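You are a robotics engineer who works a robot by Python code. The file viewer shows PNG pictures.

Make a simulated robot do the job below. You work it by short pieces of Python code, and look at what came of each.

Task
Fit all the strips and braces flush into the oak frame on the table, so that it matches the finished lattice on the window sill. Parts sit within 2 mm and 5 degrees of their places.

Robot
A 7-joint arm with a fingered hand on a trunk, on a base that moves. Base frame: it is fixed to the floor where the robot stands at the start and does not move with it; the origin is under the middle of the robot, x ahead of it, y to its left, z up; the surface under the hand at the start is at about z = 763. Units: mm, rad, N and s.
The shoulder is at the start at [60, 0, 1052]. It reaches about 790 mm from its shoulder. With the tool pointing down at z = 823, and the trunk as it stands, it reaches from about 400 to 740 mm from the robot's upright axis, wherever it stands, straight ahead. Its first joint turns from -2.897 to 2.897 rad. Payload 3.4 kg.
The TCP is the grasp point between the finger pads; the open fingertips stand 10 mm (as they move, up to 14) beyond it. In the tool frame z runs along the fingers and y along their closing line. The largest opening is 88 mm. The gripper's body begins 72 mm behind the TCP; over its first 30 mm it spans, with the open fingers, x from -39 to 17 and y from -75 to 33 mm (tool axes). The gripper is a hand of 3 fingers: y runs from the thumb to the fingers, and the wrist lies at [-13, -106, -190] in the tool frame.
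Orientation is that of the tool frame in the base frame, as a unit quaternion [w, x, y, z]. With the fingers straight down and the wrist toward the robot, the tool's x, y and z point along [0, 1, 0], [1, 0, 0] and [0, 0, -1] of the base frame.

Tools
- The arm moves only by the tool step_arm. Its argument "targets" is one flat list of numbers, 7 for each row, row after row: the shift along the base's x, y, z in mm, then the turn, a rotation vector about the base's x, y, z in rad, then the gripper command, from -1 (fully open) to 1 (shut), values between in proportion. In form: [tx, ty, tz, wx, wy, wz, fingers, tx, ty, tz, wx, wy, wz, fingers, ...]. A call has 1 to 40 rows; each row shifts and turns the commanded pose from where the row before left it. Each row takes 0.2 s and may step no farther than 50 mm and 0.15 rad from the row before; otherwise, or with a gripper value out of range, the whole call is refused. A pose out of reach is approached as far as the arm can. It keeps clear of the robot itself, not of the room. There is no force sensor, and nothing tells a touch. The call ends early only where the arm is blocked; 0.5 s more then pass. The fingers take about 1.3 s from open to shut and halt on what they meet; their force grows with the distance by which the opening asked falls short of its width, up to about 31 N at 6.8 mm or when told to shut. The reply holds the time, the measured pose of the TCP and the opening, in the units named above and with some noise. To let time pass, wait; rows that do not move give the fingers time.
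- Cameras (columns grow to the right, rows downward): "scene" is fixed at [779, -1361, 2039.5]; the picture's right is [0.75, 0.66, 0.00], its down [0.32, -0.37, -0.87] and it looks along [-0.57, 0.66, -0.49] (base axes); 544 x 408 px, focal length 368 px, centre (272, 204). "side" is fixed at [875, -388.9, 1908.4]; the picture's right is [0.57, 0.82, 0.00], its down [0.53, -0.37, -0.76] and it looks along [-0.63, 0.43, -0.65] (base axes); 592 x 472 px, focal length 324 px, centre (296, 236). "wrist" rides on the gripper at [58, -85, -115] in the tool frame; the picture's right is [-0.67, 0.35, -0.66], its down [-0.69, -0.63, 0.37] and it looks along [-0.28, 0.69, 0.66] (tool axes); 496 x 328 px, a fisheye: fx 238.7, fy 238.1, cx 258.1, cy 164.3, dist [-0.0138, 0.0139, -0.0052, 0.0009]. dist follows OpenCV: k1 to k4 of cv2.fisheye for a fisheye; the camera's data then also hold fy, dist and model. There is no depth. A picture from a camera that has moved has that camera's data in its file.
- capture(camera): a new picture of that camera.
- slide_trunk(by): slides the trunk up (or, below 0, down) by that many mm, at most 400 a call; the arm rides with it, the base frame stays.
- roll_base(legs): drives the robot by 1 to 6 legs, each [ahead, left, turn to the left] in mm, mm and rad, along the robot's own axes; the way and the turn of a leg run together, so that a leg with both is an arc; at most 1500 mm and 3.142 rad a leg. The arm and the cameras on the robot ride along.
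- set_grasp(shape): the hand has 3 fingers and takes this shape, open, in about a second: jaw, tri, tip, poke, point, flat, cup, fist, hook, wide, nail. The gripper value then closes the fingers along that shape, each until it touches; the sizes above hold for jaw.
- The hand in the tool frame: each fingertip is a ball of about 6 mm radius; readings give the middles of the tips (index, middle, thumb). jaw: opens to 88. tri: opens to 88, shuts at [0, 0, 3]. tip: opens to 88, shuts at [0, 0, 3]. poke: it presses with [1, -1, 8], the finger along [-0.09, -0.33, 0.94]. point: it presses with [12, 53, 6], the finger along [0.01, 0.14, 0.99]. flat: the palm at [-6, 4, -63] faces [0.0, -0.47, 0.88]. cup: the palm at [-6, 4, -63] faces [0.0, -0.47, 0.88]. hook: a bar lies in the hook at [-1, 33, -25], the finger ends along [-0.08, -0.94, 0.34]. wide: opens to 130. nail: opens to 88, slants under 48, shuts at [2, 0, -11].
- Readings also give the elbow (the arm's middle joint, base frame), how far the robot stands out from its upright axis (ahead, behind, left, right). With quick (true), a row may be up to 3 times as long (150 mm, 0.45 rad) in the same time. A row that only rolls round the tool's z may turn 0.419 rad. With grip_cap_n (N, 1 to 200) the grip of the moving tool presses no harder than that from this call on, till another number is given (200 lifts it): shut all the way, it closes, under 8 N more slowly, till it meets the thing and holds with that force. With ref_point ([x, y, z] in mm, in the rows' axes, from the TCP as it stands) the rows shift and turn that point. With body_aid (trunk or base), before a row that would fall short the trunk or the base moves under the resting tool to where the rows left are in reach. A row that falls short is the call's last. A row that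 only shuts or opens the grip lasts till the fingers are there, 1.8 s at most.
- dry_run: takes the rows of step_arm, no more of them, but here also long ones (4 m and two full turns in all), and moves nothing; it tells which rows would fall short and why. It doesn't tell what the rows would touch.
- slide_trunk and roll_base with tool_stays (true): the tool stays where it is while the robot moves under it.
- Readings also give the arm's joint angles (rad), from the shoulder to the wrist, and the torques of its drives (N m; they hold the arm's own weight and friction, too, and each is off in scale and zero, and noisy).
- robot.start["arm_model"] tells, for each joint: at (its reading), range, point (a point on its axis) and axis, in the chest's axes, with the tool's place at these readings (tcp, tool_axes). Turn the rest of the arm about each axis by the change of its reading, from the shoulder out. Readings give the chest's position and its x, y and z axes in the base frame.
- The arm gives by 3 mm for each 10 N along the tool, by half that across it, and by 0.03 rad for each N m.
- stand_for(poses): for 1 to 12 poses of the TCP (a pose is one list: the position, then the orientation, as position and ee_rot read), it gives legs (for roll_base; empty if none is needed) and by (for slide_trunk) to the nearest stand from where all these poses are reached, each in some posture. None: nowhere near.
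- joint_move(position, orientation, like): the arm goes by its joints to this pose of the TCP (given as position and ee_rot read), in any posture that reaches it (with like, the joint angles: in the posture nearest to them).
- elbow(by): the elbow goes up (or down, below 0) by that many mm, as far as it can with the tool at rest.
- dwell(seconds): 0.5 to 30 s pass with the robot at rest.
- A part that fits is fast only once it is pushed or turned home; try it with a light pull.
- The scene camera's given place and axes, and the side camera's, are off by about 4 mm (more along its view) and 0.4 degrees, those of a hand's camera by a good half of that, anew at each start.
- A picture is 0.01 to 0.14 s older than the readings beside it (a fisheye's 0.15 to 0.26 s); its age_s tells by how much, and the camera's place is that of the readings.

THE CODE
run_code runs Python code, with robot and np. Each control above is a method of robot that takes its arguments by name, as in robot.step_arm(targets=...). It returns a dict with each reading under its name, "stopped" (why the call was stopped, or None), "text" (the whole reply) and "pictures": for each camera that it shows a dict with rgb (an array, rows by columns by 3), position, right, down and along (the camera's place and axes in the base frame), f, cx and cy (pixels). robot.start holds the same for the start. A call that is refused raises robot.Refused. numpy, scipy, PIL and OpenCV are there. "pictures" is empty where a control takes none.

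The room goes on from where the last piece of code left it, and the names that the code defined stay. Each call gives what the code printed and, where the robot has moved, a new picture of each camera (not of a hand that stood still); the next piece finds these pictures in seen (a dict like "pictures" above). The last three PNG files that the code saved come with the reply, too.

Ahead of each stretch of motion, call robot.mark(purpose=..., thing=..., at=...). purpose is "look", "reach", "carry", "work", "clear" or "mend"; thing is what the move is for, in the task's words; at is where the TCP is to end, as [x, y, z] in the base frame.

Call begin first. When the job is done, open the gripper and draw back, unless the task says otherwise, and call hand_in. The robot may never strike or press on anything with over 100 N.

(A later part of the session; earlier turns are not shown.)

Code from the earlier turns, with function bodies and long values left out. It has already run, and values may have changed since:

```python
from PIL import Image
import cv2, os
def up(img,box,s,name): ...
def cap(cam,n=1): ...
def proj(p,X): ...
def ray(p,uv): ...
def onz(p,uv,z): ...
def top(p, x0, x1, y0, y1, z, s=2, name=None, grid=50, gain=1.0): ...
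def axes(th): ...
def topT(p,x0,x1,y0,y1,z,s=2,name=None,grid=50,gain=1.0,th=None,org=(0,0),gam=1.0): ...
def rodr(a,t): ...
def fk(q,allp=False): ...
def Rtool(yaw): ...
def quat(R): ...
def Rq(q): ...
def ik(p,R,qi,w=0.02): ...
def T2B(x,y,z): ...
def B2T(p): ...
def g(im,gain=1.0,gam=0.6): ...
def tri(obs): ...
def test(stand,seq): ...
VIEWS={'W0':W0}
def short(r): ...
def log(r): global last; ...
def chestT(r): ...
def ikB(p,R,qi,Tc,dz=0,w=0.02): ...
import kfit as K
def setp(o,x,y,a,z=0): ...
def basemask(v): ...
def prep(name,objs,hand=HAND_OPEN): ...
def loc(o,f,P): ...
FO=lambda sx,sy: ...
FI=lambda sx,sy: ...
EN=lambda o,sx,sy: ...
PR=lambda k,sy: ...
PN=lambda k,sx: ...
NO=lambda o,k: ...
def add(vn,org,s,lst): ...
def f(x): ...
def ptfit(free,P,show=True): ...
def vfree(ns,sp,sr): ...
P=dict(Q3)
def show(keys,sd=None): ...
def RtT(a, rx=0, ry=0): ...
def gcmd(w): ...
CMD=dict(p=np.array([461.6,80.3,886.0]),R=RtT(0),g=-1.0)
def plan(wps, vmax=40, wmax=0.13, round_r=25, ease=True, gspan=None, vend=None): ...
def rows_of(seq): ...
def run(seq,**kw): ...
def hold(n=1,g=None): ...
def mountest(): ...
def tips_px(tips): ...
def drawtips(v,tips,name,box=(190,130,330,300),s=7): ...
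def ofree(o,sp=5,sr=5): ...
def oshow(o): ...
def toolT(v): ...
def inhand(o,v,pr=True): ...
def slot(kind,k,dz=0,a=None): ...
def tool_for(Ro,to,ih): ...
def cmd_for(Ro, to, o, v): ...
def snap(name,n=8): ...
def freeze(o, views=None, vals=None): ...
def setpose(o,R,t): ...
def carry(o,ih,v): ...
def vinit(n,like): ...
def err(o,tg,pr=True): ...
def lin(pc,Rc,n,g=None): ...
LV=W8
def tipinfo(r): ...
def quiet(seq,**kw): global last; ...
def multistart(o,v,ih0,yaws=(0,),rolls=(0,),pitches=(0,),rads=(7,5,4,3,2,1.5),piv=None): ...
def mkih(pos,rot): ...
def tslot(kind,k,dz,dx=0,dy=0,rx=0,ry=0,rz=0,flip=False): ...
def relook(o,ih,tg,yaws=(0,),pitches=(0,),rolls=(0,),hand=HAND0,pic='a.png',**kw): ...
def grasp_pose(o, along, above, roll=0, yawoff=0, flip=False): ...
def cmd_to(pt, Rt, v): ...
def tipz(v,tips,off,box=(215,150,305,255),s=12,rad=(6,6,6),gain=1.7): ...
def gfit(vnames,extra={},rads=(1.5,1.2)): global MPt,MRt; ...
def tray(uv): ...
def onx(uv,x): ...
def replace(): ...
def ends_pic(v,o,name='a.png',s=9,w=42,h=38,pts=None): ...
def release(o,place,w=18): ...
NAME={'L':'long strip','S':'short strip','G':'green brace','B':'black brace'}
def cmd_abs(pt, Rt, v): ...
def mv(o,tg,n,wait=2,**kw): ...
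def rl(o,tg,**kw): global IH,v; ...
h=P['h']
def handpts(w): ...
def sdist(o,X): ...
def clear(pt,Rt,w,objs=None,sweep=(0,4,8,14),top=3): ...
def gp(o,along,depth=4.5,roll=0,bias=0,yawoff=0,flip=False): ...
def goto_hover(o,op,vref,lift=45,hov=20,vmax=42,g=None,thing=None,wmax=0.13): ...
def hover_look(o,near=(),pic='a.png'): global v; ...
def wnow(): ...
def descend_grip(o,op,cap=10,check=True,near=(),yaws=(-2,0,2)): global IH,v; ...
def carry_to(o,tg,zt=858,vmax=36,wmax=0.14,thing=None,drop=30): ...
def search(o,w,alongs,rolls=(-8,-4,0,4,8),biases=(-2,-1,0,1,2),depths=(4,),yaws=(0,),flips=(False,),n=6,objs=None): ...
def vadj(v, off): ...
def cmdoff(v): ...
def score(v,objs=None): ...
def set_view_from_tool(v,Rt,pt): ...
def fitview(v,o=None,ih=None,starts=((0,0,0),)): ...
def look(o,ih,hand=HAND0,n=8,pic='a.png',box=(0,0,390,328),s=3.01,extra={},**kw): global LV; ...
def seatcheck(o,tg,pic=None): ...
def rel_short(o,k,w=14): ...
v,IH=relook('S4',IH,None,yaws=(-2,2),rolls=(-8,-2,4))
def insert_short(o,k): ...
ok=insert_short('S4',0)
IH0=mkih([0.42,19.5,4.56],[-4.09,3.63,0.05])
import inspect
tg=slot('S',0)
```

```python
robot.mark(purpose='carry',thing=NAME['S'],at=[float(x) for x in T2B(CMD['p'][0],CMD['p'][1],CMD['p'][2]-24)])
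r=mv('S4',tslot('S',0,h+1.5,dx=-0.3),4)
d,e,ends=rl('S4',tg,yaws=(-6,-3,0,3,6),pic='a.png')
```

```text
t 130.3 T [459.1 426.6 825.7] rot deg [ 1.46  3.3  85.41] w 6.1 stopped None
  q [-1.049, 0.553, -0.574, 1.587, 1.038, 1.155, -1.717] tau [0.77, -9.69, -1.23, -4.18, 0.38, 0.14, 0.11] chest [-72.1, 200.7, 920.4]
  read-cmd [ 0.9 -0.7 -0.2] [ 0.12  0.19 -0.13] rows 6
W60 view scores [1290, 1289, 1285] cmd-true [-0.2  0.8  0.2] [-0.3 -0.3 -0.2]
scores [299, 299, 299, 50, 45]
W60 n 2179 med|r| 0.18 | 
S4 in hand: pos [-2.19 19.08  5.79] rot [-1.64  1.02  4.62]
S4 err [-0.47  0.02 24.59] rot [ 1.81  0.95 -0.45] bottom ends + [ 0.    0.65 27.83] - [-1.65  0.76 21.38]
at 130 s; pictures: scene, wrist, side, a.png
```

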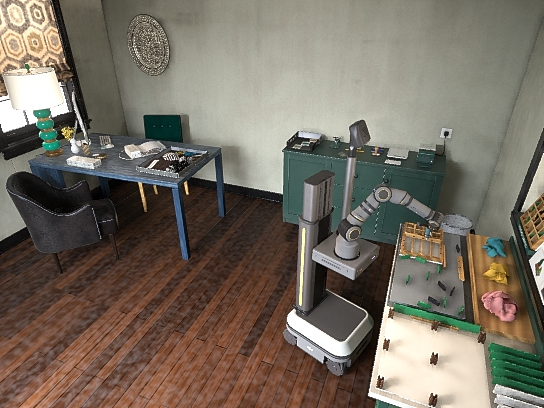

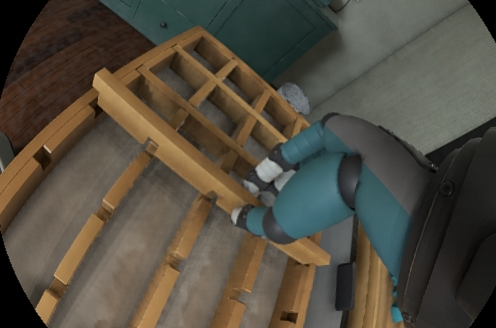

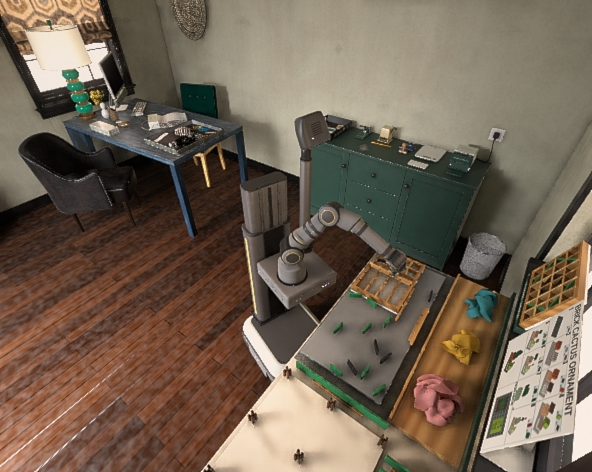

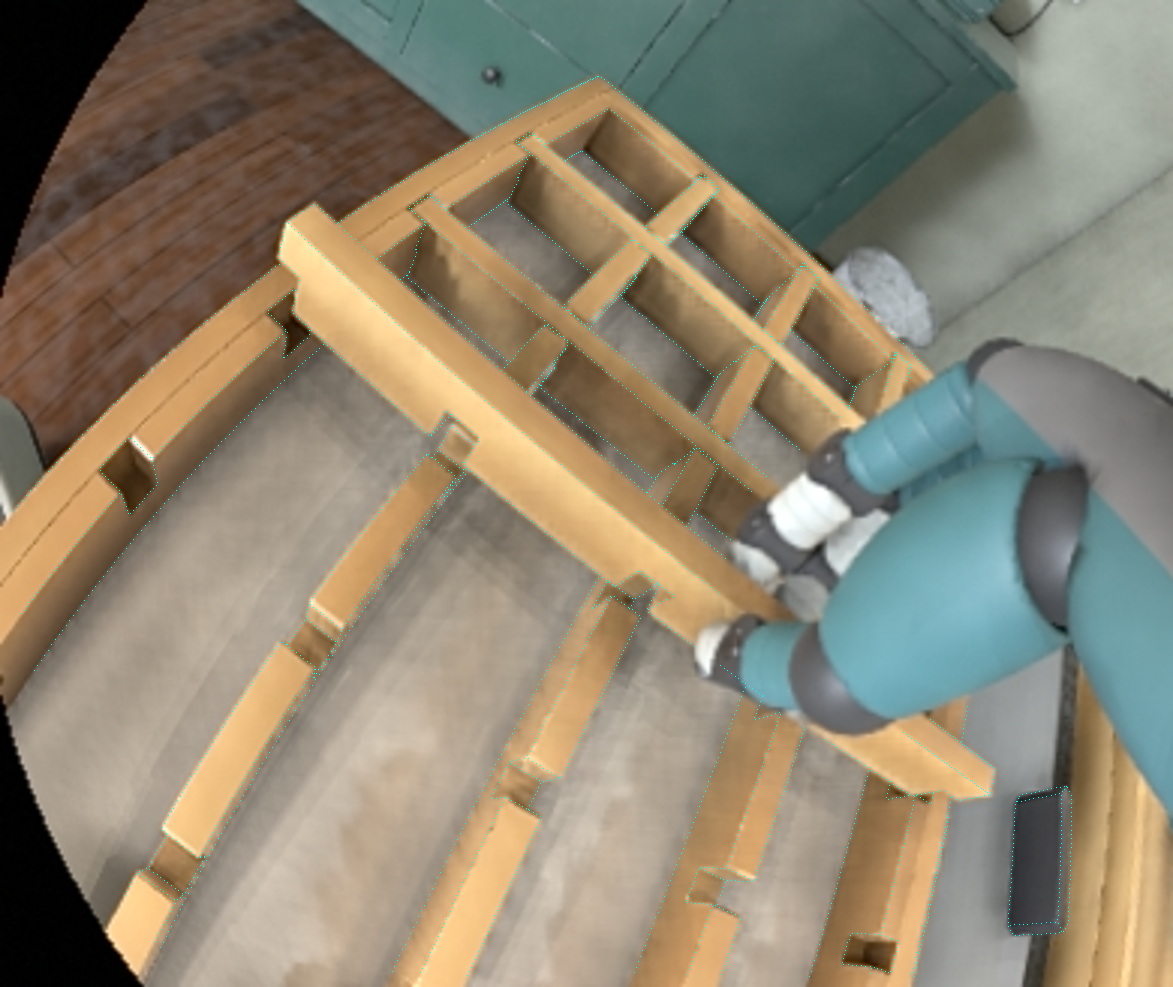

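```python
pc1,Rc1=cmd_for(*tslot('S',0,h+1.0,dx=-0.3),'S4',LV); pc2,Rc2=cmd_for(*tslot('S',0,12.3,dx=-0.3),'S4',LV)
seq=lin(pc1,Rc1,1)+[(pc1+(pc2-pc1)*s,Rc2,1.0) for s in (0.2,0.6,1.0)]
r=run(seq+[seq[-1]]*2)
d,e,ends=rl('S4',tg,yaws=(-5,-2,0,2,5),pic='a.png')
```

```text
t 131.6 T [458.2 427.3 813.3] rot deg [ 1.3   0.93 85.78] w 5.6 stopped None
  q [-1.045, 0.545, -0.557, 1.637, 1.07, 1.1, -1.789] tau [0.55, -8.93, -1.17, -3.46, 0.39, 0.29, 0.04] chest [-72.0, 200.7, 920.4]
  read-cmd [-0.3 -0.4 -1. ] [-0.07 -0.03 -0.25] rows 6
W61 view scores [1347, 1345, 1342] cmd-true [ 0.2  0.9 -1.3] [0.3 0.  0.2]
scores [274, 274, 173, 58, 54]
W61 n 2158 med|r| 0.16 | 
S4 in hand: pos [-1.15 19.53  5.14] rot [-2.92  1.71  2.23]
S4 err [ 0.87  0.77 13.07] rot [-1.56  1.32 -2.85] bottom ends + [ 5.42  0.03 10.24] - [-4.7   0.36 15.93]
at 132 s; pictures: scene, wrist, side, a.png
```

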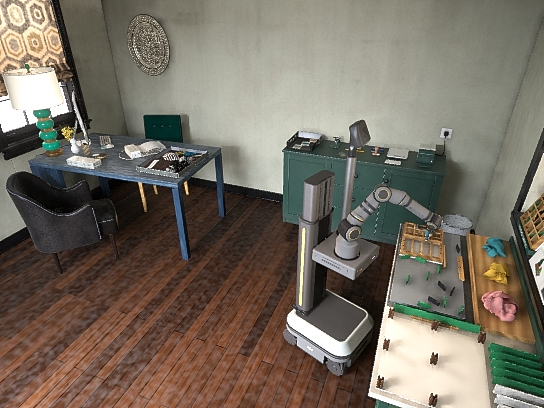

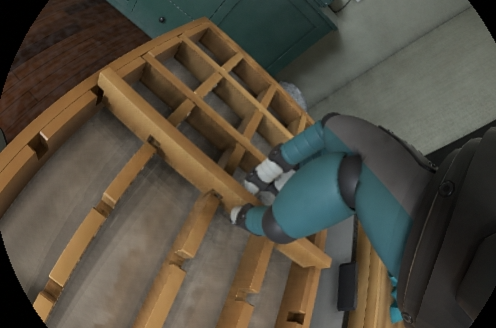

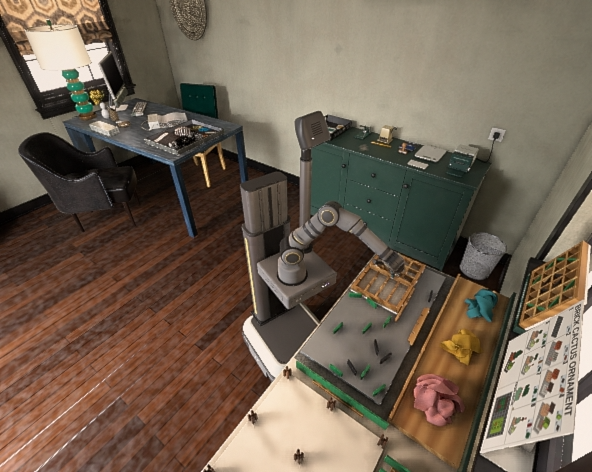

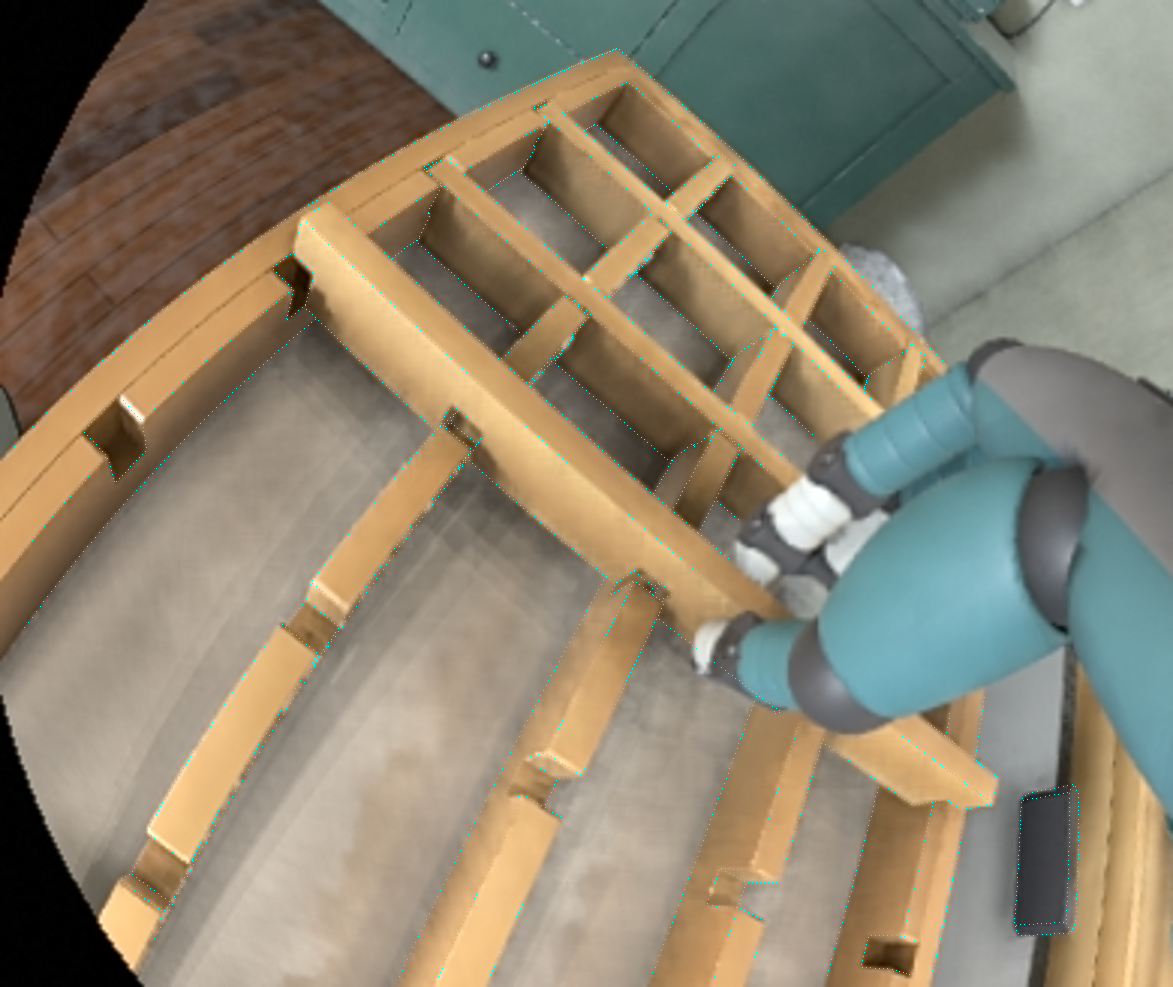

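```python
r=mv('S4',tslot('S',0,12.8,dx=-0.3),3)
d,e,ends=rl('S4',tg,yaws=(-5,-2,0,2,5),pic='a.png')
```

```text
t 132.7 T [458.9 428.  812.9] rot deg [ 3.42  1.9  88.65] w 5.6 stopped None
  q [-1.026, 0.597, -0.571, 1.587, 1.101, 1.187, -1.826] tau [1.23, -9.42, -1.43, -4.09, 0.54, 0.4, -0.03] chest [-72.1, 200.7, 920.8]
  read-cmd [-0.1  0.4 -0.6] [ 0.03 -0.03 -0.21] rows 5
W62 view scores [1381, 1374, 1373] cmd-true [0.5 1.3 0.3] [ 0.4 -0.1  0.5]
scores [246, 246, 245, 85, 50]
W62 n 2243 med|r| 0.18 | 
S4 in hand: pos [-0.6  19.81  4.71] rot [-3.31  2.2   1.44]
S4 err [-0.01  0.59 10.88] rot [-0.25  0.6  -1.12] bottom ends + [ 1.75  0.47 10.43] - [-2.23  0.52 11.34]
at 133 s; pictures: scene, wrist, side, a.png
```

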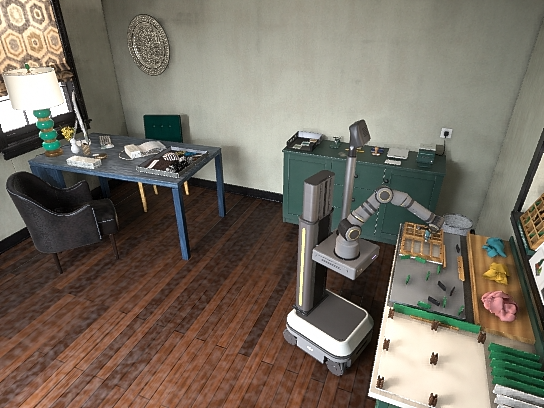

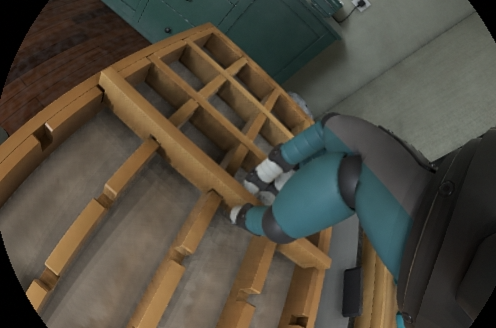

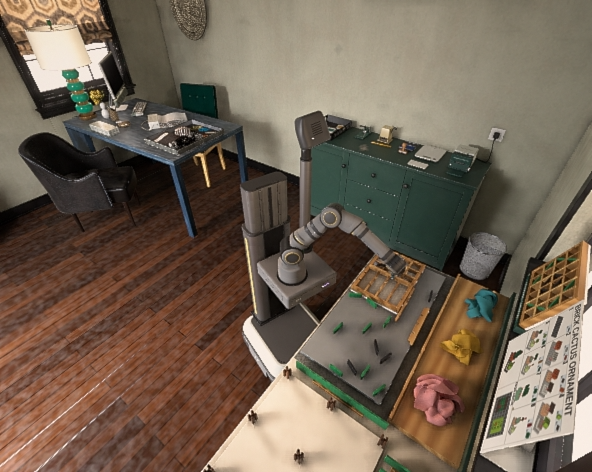

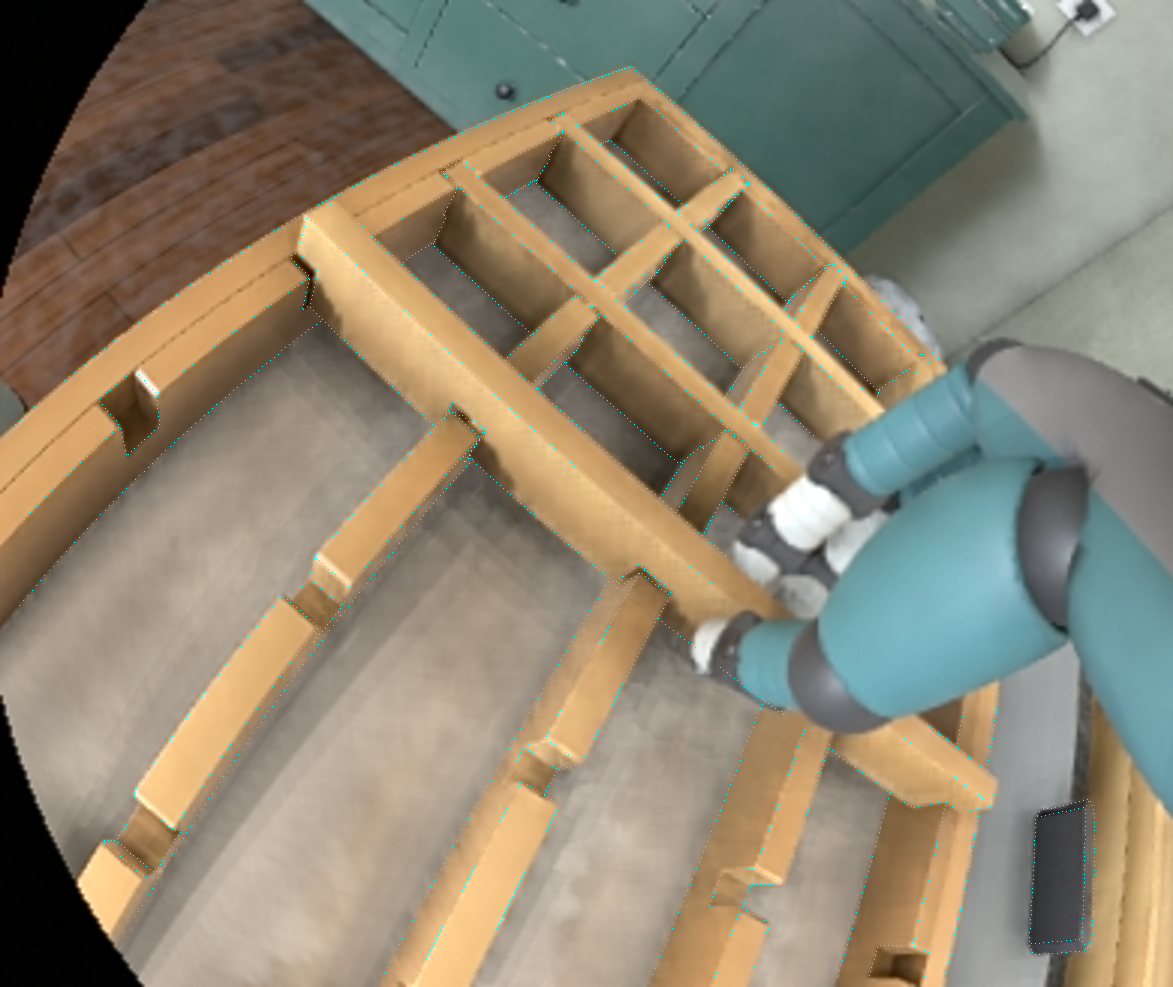

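```python
r=mv('S4',tslot('S',0,11.2,dx=-0.3,rz=0.15),2)
d,e,ends=rl('S4',tg,yaws=(-3,0,3),pic=None)
```

```text
t 133.6 T [458.6 428.3 813.3] rot deg [ 3.97  2.   89.81] w 5.6 stopped None
  q [-1.014, 0.606, -0.564, 1.571, 1.105, 1.206, -1.838] tau [1.27, -9.65, -1.35, -4.52, 0.53, 0.13, 0.05] chest [-72.1, 200.7, 920.8]
  read-cmd [-1.   0.4 -0.4] [-0.15 -0.02 -0.32] rows 4
W63 view scores [1380, 1379, 1376] cmd-true [0.2 1.1 0.4] [ 0.3 -0.   0.5]
scores [245, 245, 60]
W63 n 2244 med|r| 0.18 | 
S4 in hand: pos [-0.34 20.    4.7 ] rot [-3.21  2.44  0.67]
S4 err [ 0.11 -0.12 11.05] rot [ 0.05  0.17 -0.53] bottom ends + [ 0.99 -0.11 11.13] - [-0.9  -0.1  10.97]
at 134 s; pictures: scene, wrist, side
```

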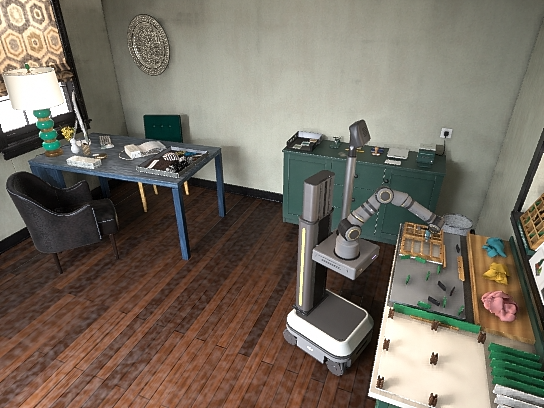

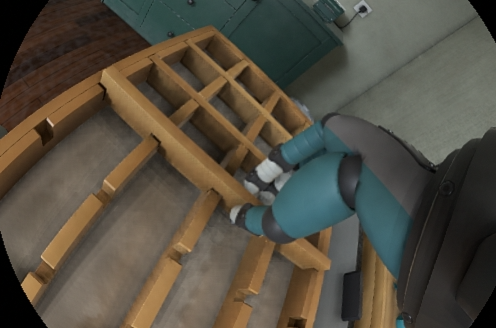

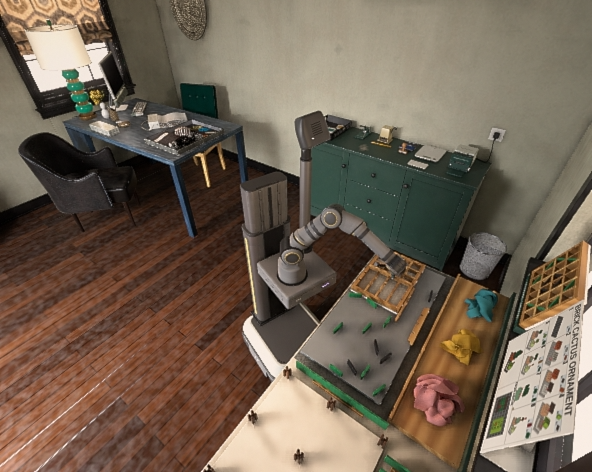

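```python
pc1,Rc1=cmd_for(*tslot('S',0,11.0,dx=-0.3,rz=0.3),'S4',LV); pc2,Rc2=cmd_for(*tslot('S',0,-1.5,dx=-0.3,rz=0.3),'S4',LV)
seq=lin(pc1,Rc1,1)+[(pc1+(pc2-pc1)*s,Rc2,1.0) for s in (0.12,0.3,0.55,0.8,1.0)]
r=run(seq+[seq[-1]]*2)
d,e,ends=rl('S4',tg,pic=None)
o='S4'
sv={k:P[k] for k in ofree(o)}; s0=score(v,[o])
setpose(o,*tslot('S',0,0,dx=-0.3));K.fit([v],P,{o+'.x':.3,o+'.y':.3,o+'.z':3,o+'.rx':1.5,o+'.ry':1,o+'.a':.3},rads=(3,2,1.2),only=[o],verbose=False)
print(s0,score(v,[o])); d,e,ends=err(o,tg);K.overlay(v,P,'a.png',(0,0,390,328),3.01);
```

```text
t 135.3 T [459.6 427.6 801.5] rot deg [ 4.43  1.98 90.73] w 5.8 stopped None
  q [-0.997, 0.632, -0.545, 1.573, 1.121, 1.204, -1.876] tau [0.72, -9.76, -1.22, -3.01, 0.15, 0.21, 0.02] chest [-72.1, 200.7, 920.8]
  read-cmd [ 0.1 -0.2  0.3] [ 0.08  0.17 -0.23] rows 8
W64 view scores [1390, 1388, 1388] cmd-true [ 0.3  0.8 -0.9] [-0.  -0.2  0.3]
S4 in hand: pos [-0.72 19.7   5.19] rot [-3.66  1.42  0.24]
S4 err [-0.46 -0.26  0.35] rot [-0.25 -1.29 -0.01] bottom ends + [ 0.05 -0.35 -0.08] - [ 0.   -0.35  0.8 ]
204.81145519489633 204.66978980776372
S4 err [-0.39 -0.2   0.29] rot [-0.28 -1.16 -0.04] bottom ends + [ 0.12 -0.3  -0.2 ] - [-0.03 -0.3   0.79]
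at 135 s; pictures: scene, wrist, side, a.png
```

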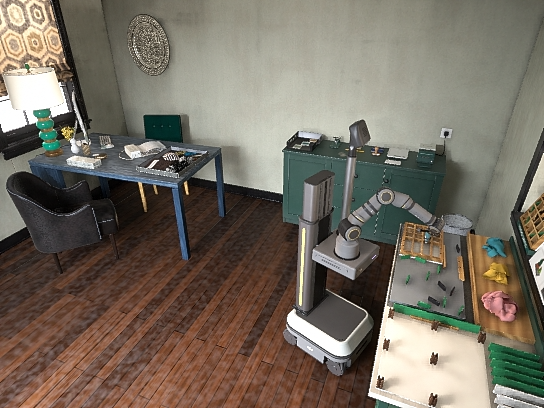

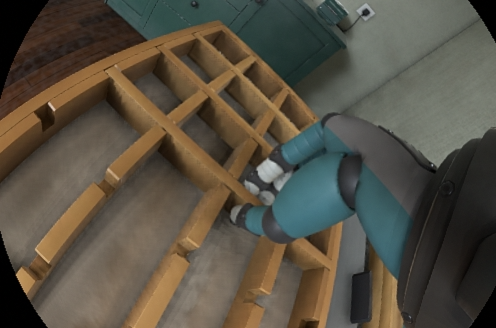

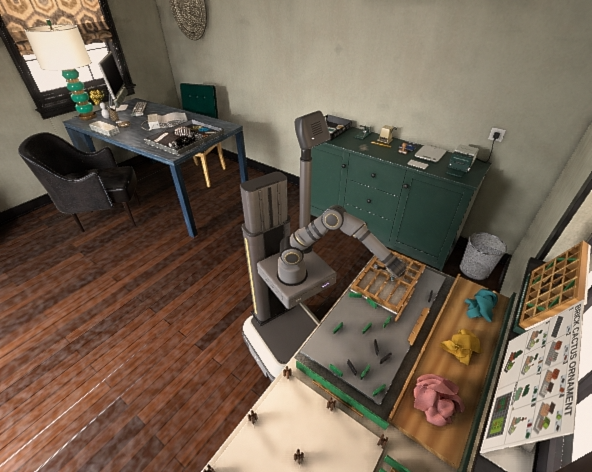

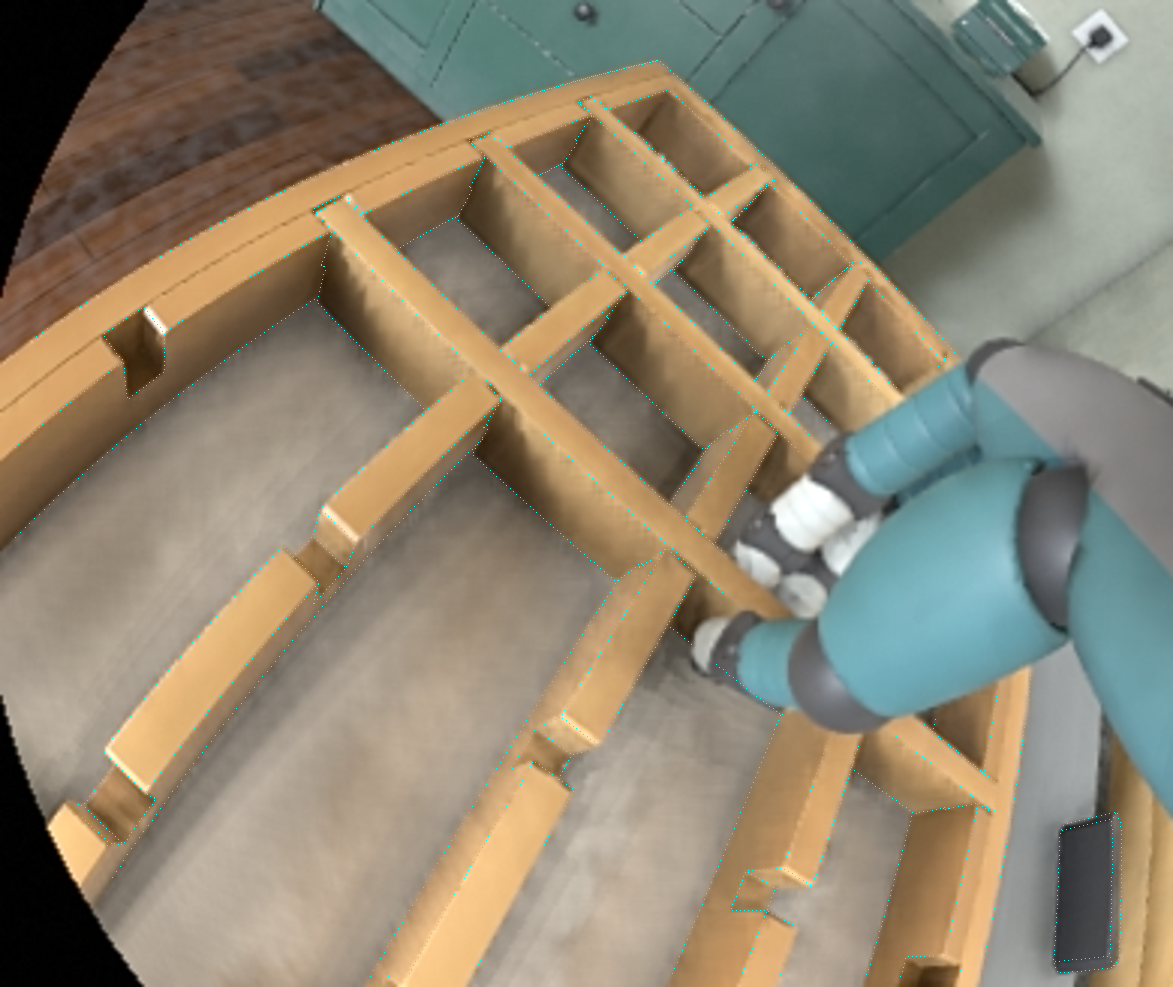

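```python
for n,vv in VIEWS.items():
    if 'name' in vv:
        Rt,pt=toolT(vv); print(n,np.round(pt,0),round(np.degrees(np.arctan2(Rt[1,1],Rt[0,1]))),end=' | ')
def raw(n,box,s,name,gain=1.6):
    vv=VIEWS[n] if isinstance(n,str) else n
    up(g(vv['rgb'],gain,.8),box,s,name)
raw('W0',(0,0,496,328),2.4,'a.png'); raw('W47',(0,0,496,328),2.4,'b.png')
sd_=cap('side',12); up(g(sd_['rgb'],1.5,.8),(290,230,520,440),5,'c.png')
```

```text
W0 [ 468.  308. 1021.] -18 | W1 [ 461.  519. 1021.] -18 | W2 [ 463.   81. 1018.] 0 | W3 [462.  81. 891.] 0 | W4 [464.  50. 831.] 0 | W5 [463.  50. 830.] 0 | W6 [464.  50. 832.] 0 | W7 [463.  50. 799.] 1 | W8 [487. 404. 836.] 4 | W9 [487. 404. 831.] 5 | W10 [487. 406. 831.] 5 | W11 [487. 408. 831.] -17 | W12 [489. 410. 831.] -18 | W13 [489. 407. 836.] 2 | W14 [489. 409. 837.] 2 | W15 [489. 406. 833.] 8 | W16 [488. 409. 826.] 7 | W17 [488. 407. 821.] 7 | W18 [487. 408. 808.] 7 | W19 [487. 406. 809.] 7 | W20 [413.  96. 826.] 2 | W21 [416.  95. 794.] 1 | W22 [438. 452. 840.] 1 | W23 [440. 452. 828.] 1 | W24 [439. 453. 825.] 0 | W25 [438. 453. 821.] 1 | W26 [439. 453. 817.] 1 | W27 [439. 453. 800.] 1 | W28 [610. 393. 821.] 1 | W29 [612. 394. 796.] 1 | W30 [612. 394. 795.] 1 | W31 [599. 361. 794.] 0 | W32 [599. 361. 797.] -10 | W33 [594. 266. 818.] -3 | W34 [592. 295. 796.] -6 | W35 [592. 295. 794.] -6 | W36 [390. 440. 836.] 0 | W37 [389. 442. 827.] 0 | W38 [389. 442. 816.] 0 | W39 [389. 441. 801.] 0 | W40 [359.  67. 818.] 1 | W41 [358.  69. 797.] 1 | W42 [456. 526. 833.] 88 | W43 [456. 526. 827.] 84 | W44 [456. 527. 818.] 83 | W45 [456. 527. 811.] 83 | W46 [456. 527. 804.] 84 | W47 [456. 527. 824.] 84 | W48 [515.  71. 819.] 1 | W49 [514.  71. 822.] 1 | W50 [516.  72. 794.] 0 | W51 [466. 473. 830.] 89 | W52 [467. 475. 826.] 90 | W53 [466. 475. 813.]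 90 | W54 [467. 476. 801.] 90 | W55 [579. 462. 822.] 1 | W56 [579. 461. 794.] 0 | W57 [459. 425. 831.] 91 | W58 [459. 427. 826.] 91 | W59 [459. 427. 826.] 91 | W60 [458. 427. 826.] 86 | W61 [458. 427. 816.] 86 | W62 [459. 426. 813.] 88 | W63 [459. 427. 813.] 90 | W64 [459. 427. 802.] 91 |
at 135 s; pictures: a.png, b.png, c.png
```

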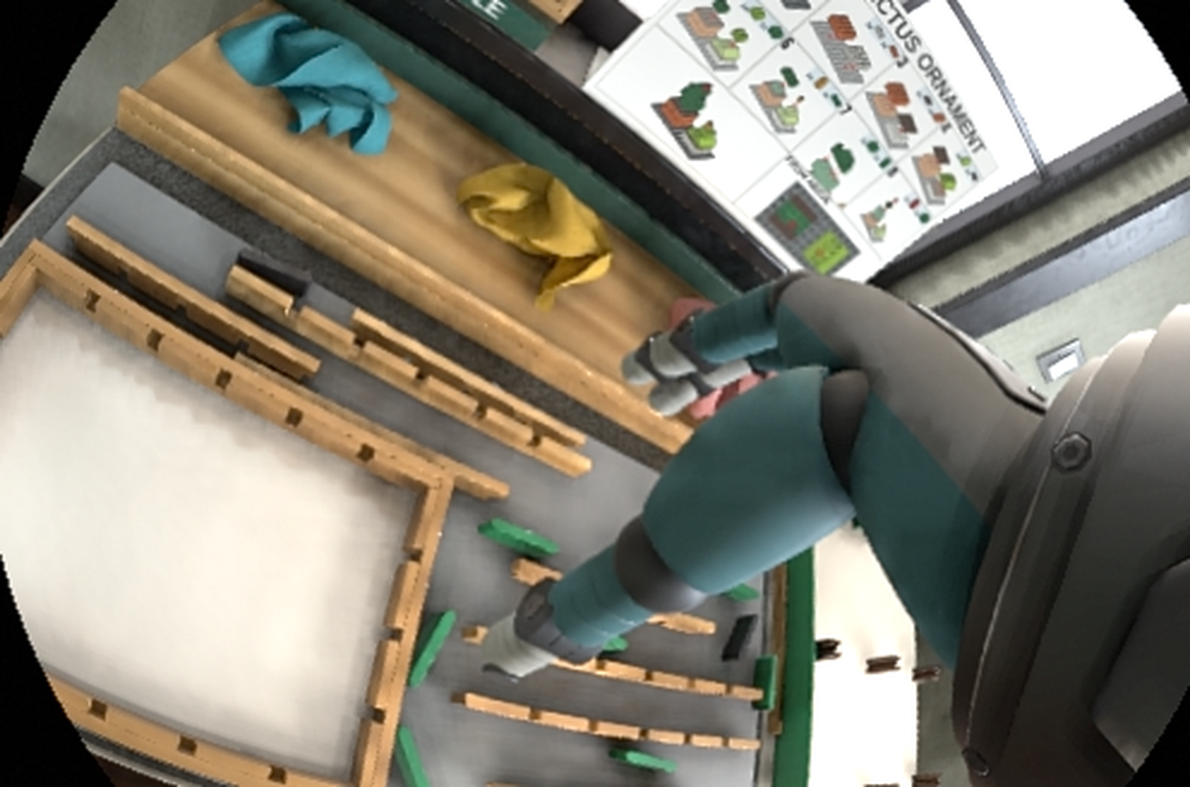

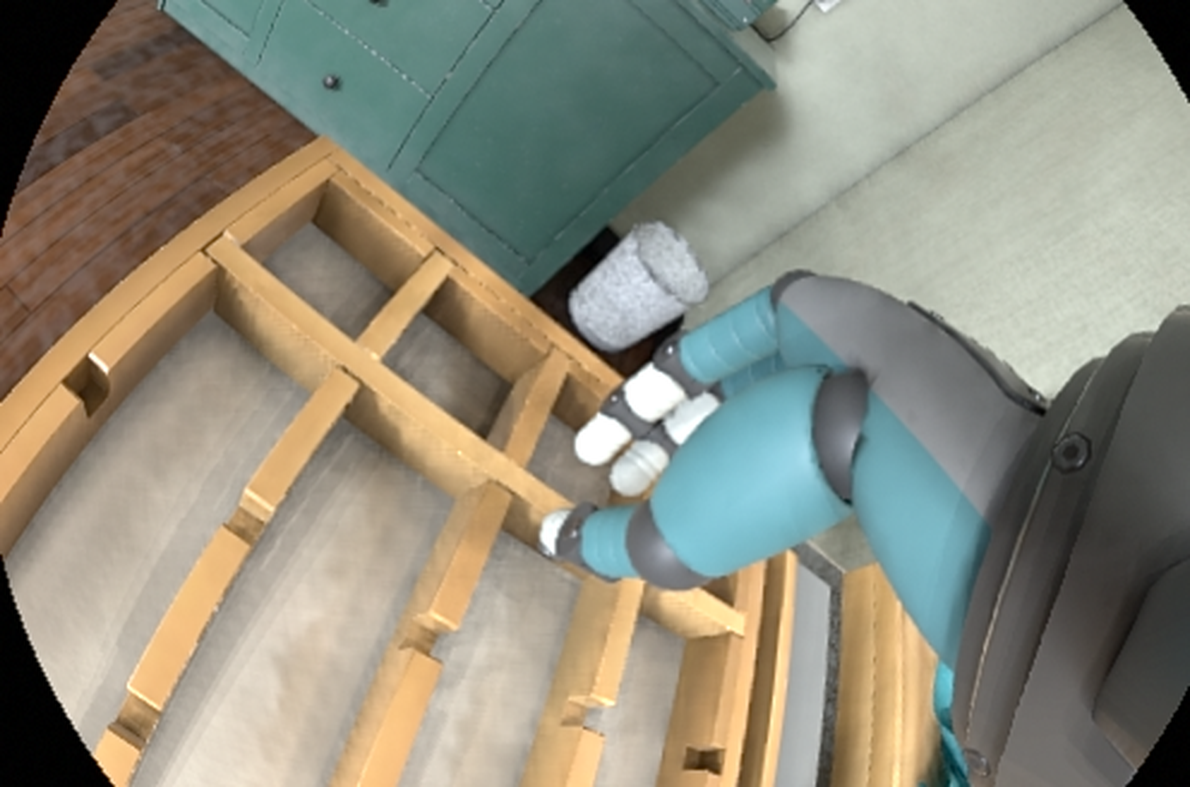

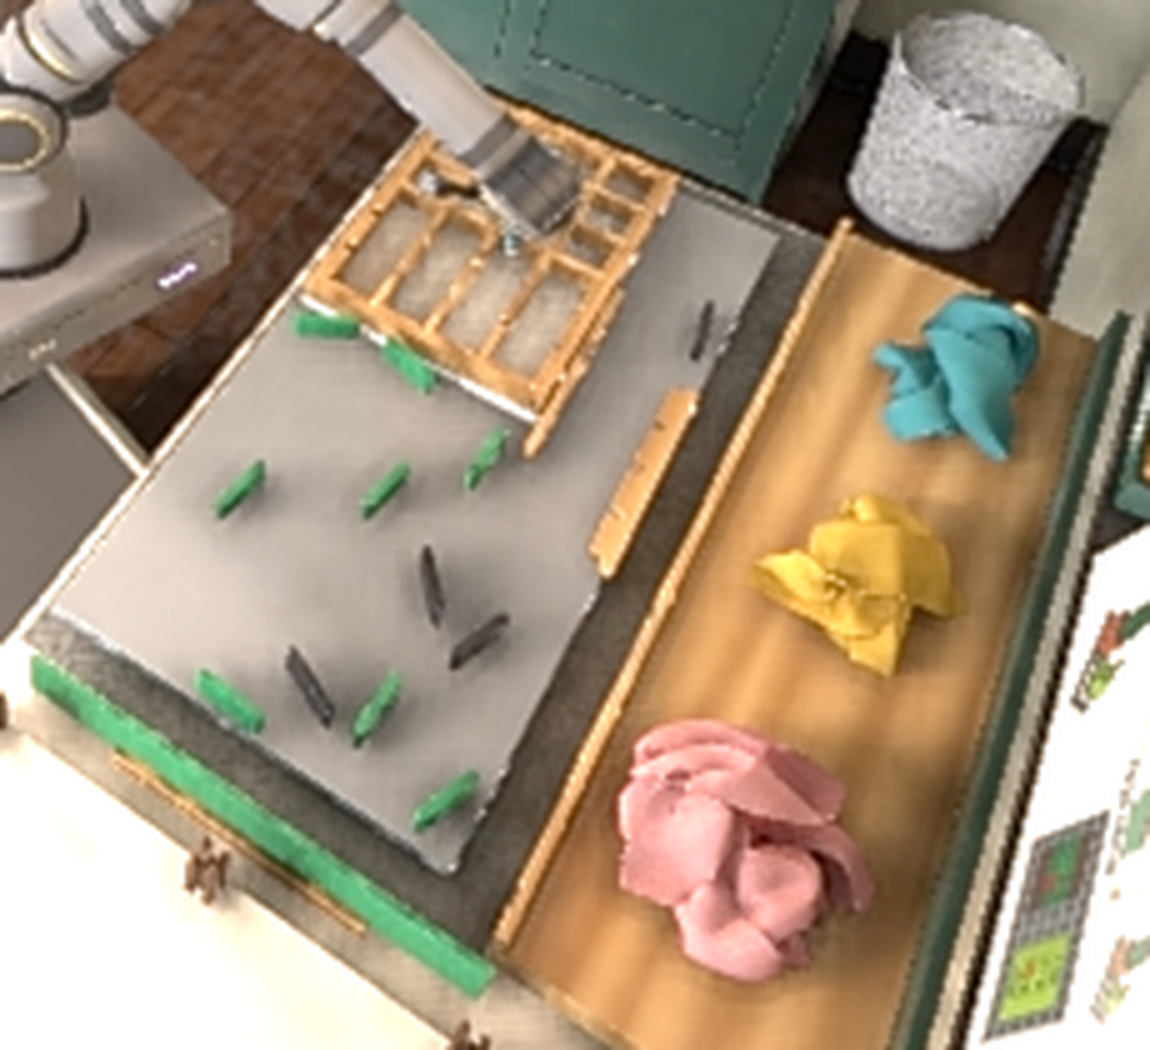

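```python
def rect(vv,x0,x1,y0,y1,z,s=2):
    xs=x1-(np.arange(int((x1-x0)*s))+.5)/s; ys=y1-(np.arange(int((y1-y0)*s))+.5)/s
    X=np.stack([xs[:,None]+0*ys[None],0*xs[:,None]+ys[None],np.full((len(xs),len(ys)),z)],-1)
    uv=K.pj(vv,P,X).astype(np.float32)
    return cv2.remap(np.asarray(vv['rgb'],np.float32),uv[...,0],uv[...,1],cv2.INTER_CUBIC)
ims=[g(rect(VIEWS[n],600,740,380,660,766,3),2.0,.8) for n in ('W28','W55','W56')]
Image.fromarray(np.vstack(ims).astype(np.uint8)).save('a.png')
raw('W55',(0,0,496,328),2.4,'b.png');raw('W33',(0,0,496,328),2.4,'c.png')
```

```text
at 135 s; pictures: a.png, b.png, c.png
```

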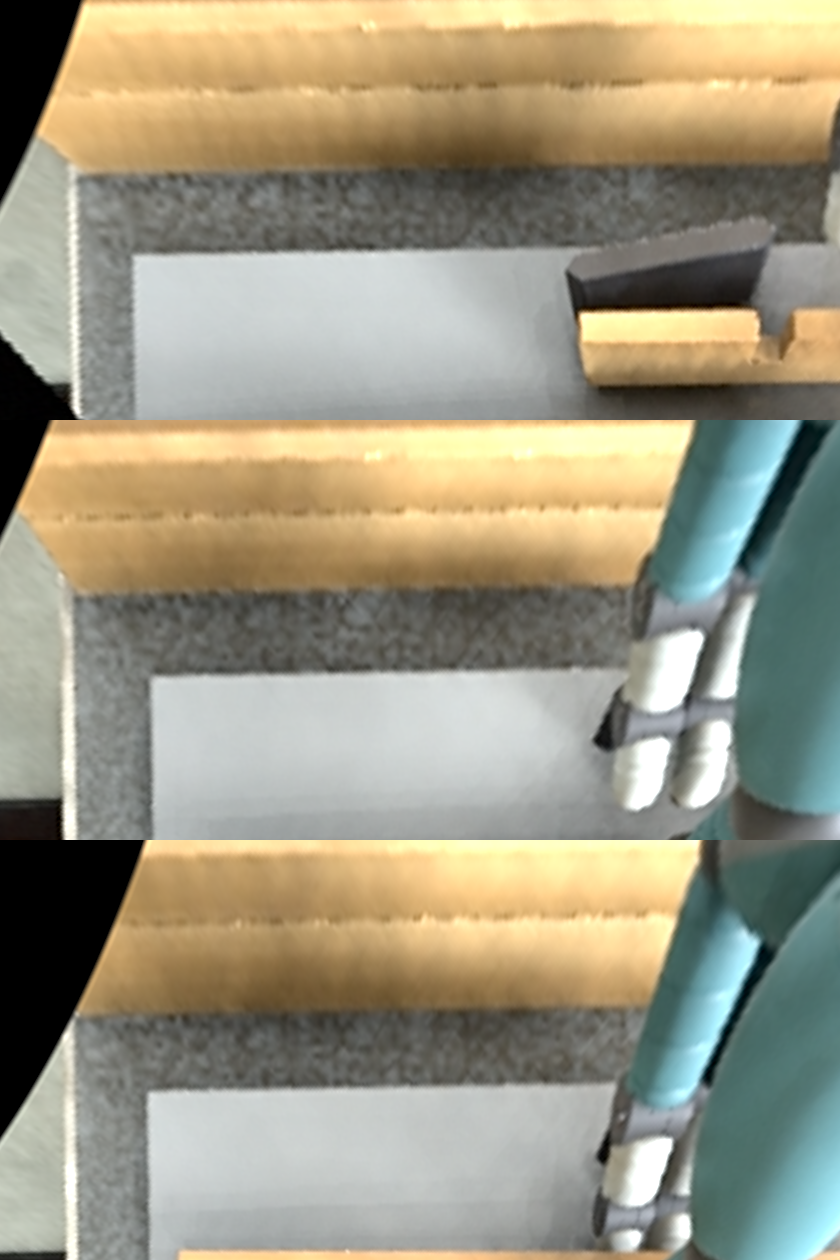

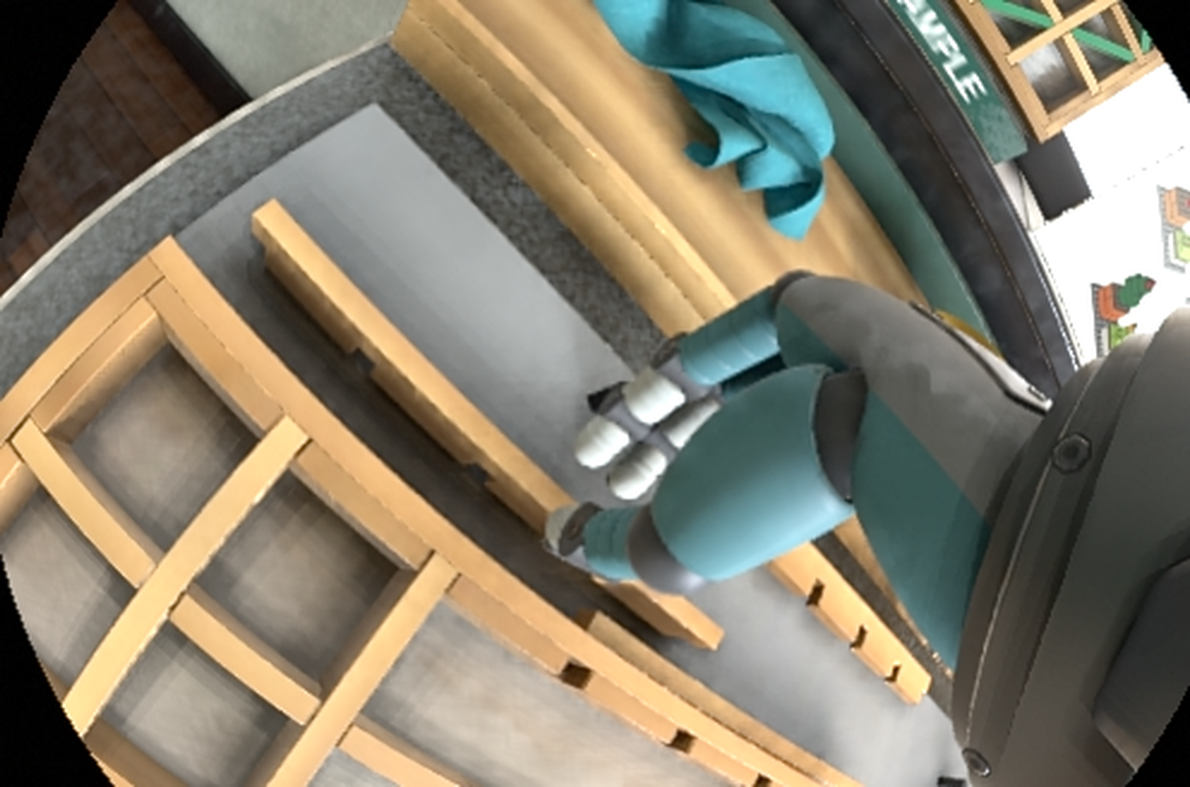

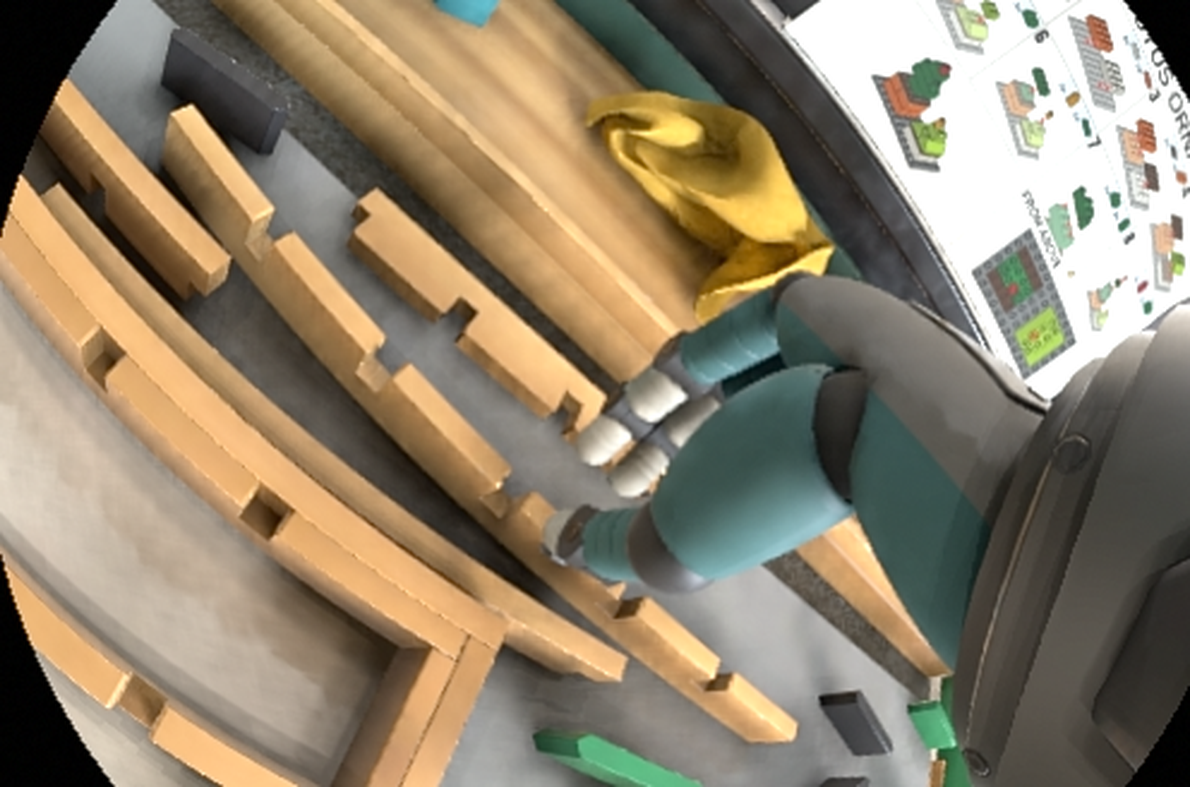

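```python
from scipy.ndimage import gaussian_filter as gf
def hp(im): m=im.mean(2); return gf(m,1)-gf(m,6)
for a,b in (('W28','W55'),('W28','W56'),('W55','W56'),('W29','W55')):
    res=[]
    for z in np.arange(758,780,.5):
        A=hp(rect(VIEWS[a],662,679,490,610,z,3));Bq=hp(rect(VIEWS[b],662,679,490,610,z,3))
        res.append((float((A*Bq).mean()/A.std()/Bq.std()),z))
    res.sort(reverse=True);print(a,b,[(round(c,2),z) for c,z in res[:3]])
# edges: rays in the x-z plane through features at y=~520
def edge_rays(n,y,zref,x0=630,x1=740):
    vv=VIEWS[n];im=rect(vv,x0,x1,y-10,y+10,zref,8).mean(1).mean(1);xs=x1-(np.arange(len(im))+.5)/8
    gr=np.gradient(gf(im,3));pk=[i for i in range(2,len(gr)-2) if abs(gr[i])>0.35 and abs(gr[i])>=abs(gr[i-1]) and abs(gr[i])>abs(gr[i+1])]
    c=K.cam(vv,P)[1];print(n,'cam',np.round(c,1),[(round(xs[i],1),round(gr[i],1)) for i in pk])
for n in ('W0','W1','W28','W29','W55','W56'): edge_rays(n,520,766)
```

```text
W28 W55 [(0.92, np.float64(764.0)), (0.91, np.float64(763.5)), (0.9, np.float64(764.5))]
W28 W56 [(0.92, np.float64(764.0)), (0.92, np.float64(764.5)), (0.9, np.float64(763.5))]
W55 W56 [(0.93, np.float64(764.0)), (0.93, np.float64(764.5)), (0.93, np.float64(763.5))]
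W29 W55 [(0.93, np.float64(763.5)), (0.91, np.float64(764.0)), (0.88, np.float64(763.0))]
W0 cam [ 402.8  386.9 1133.4] [(np.float64(731.8), np.float32(-0.4)), (np.float64(726.8), np.float32(1.8)), (np.float64(718.2), np.float32(-0.8)), (np.float64(705.4), np.float32(0.7)), (np.float64(699.1), np.float32(-0.6)), (np.float64(684.4), np.float32(-0.6)), (np.float64(655.6), np.float32(2.1))]
W1 cam [ 396.8  599.5 1132.3] [(np.float64(727.2), np.float32(1.1)), (np.float64(706.8), np.float32(0.5)), (np.float64(700.3), np.float32(-0.5)), (np.float64(684.6), np.float32(-0.6)), (np.float64(655.9), np.float32(1.8))]
W28 cam [524.  446.4 934.2] [(np.float64(739.4), np.float32(0.9)), (np.float64(730.7), np.float32(-1.4)), (np.float64(710.2), np.float32(1.1)), (np.float64(700.4), np.float32(-0.4)), (np.float64(683.8), np.float32(-0.4)), (np.float64(663.3), np.float32(0.4)), (np.float64(656.6), np.float32(3.9))]
W29 cam [523.9 447.  908.1] [(np.float64(739.3), np.float32(-0.7)), (np.float64(715.1), np.float32(1.1)), (np.float64(695.6), np.float32(-0.4)), (np.float64(660.7), np.float32(-0.4)), (np.float64(658.3), np.float32(4.0))]
W55 cam [517.2 516.5 949.2] [(np.float64(737.1), np.float32(1.9)), (np.float64(727.4), np.float32(-0.6)), (np.float64(715.8), np.float32(-0.4)), (np.float64(708.9), np.float32(1.5)), (np.float64(706.1), np.float32(-0.5)), (np.float64(700.1), np.float32(-0.5)), (np.float64(693.7), np.float32(-0.5)), (np.float64(684.1), np.float32(-0.8)), (np.float64(655.9), np.float32(3.7))]
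W56 cam [518.2 515.4 921.5] [(np.float64(735.9), np.float32(-1.1)), (np.float64(713.2), np.float32(1.3)), (np.float64(710.3), np.float32(-0.5)), (np.float64(705.4), np.float32(-0.4)), (np.float64(702.1), np.float32(-0.5)), (np.float64(683.8), np.float32(-0.5)), (np.float64(657.8), np.float32(3.4))]
at 135 s; pictures: none, as the robot has not moved
```

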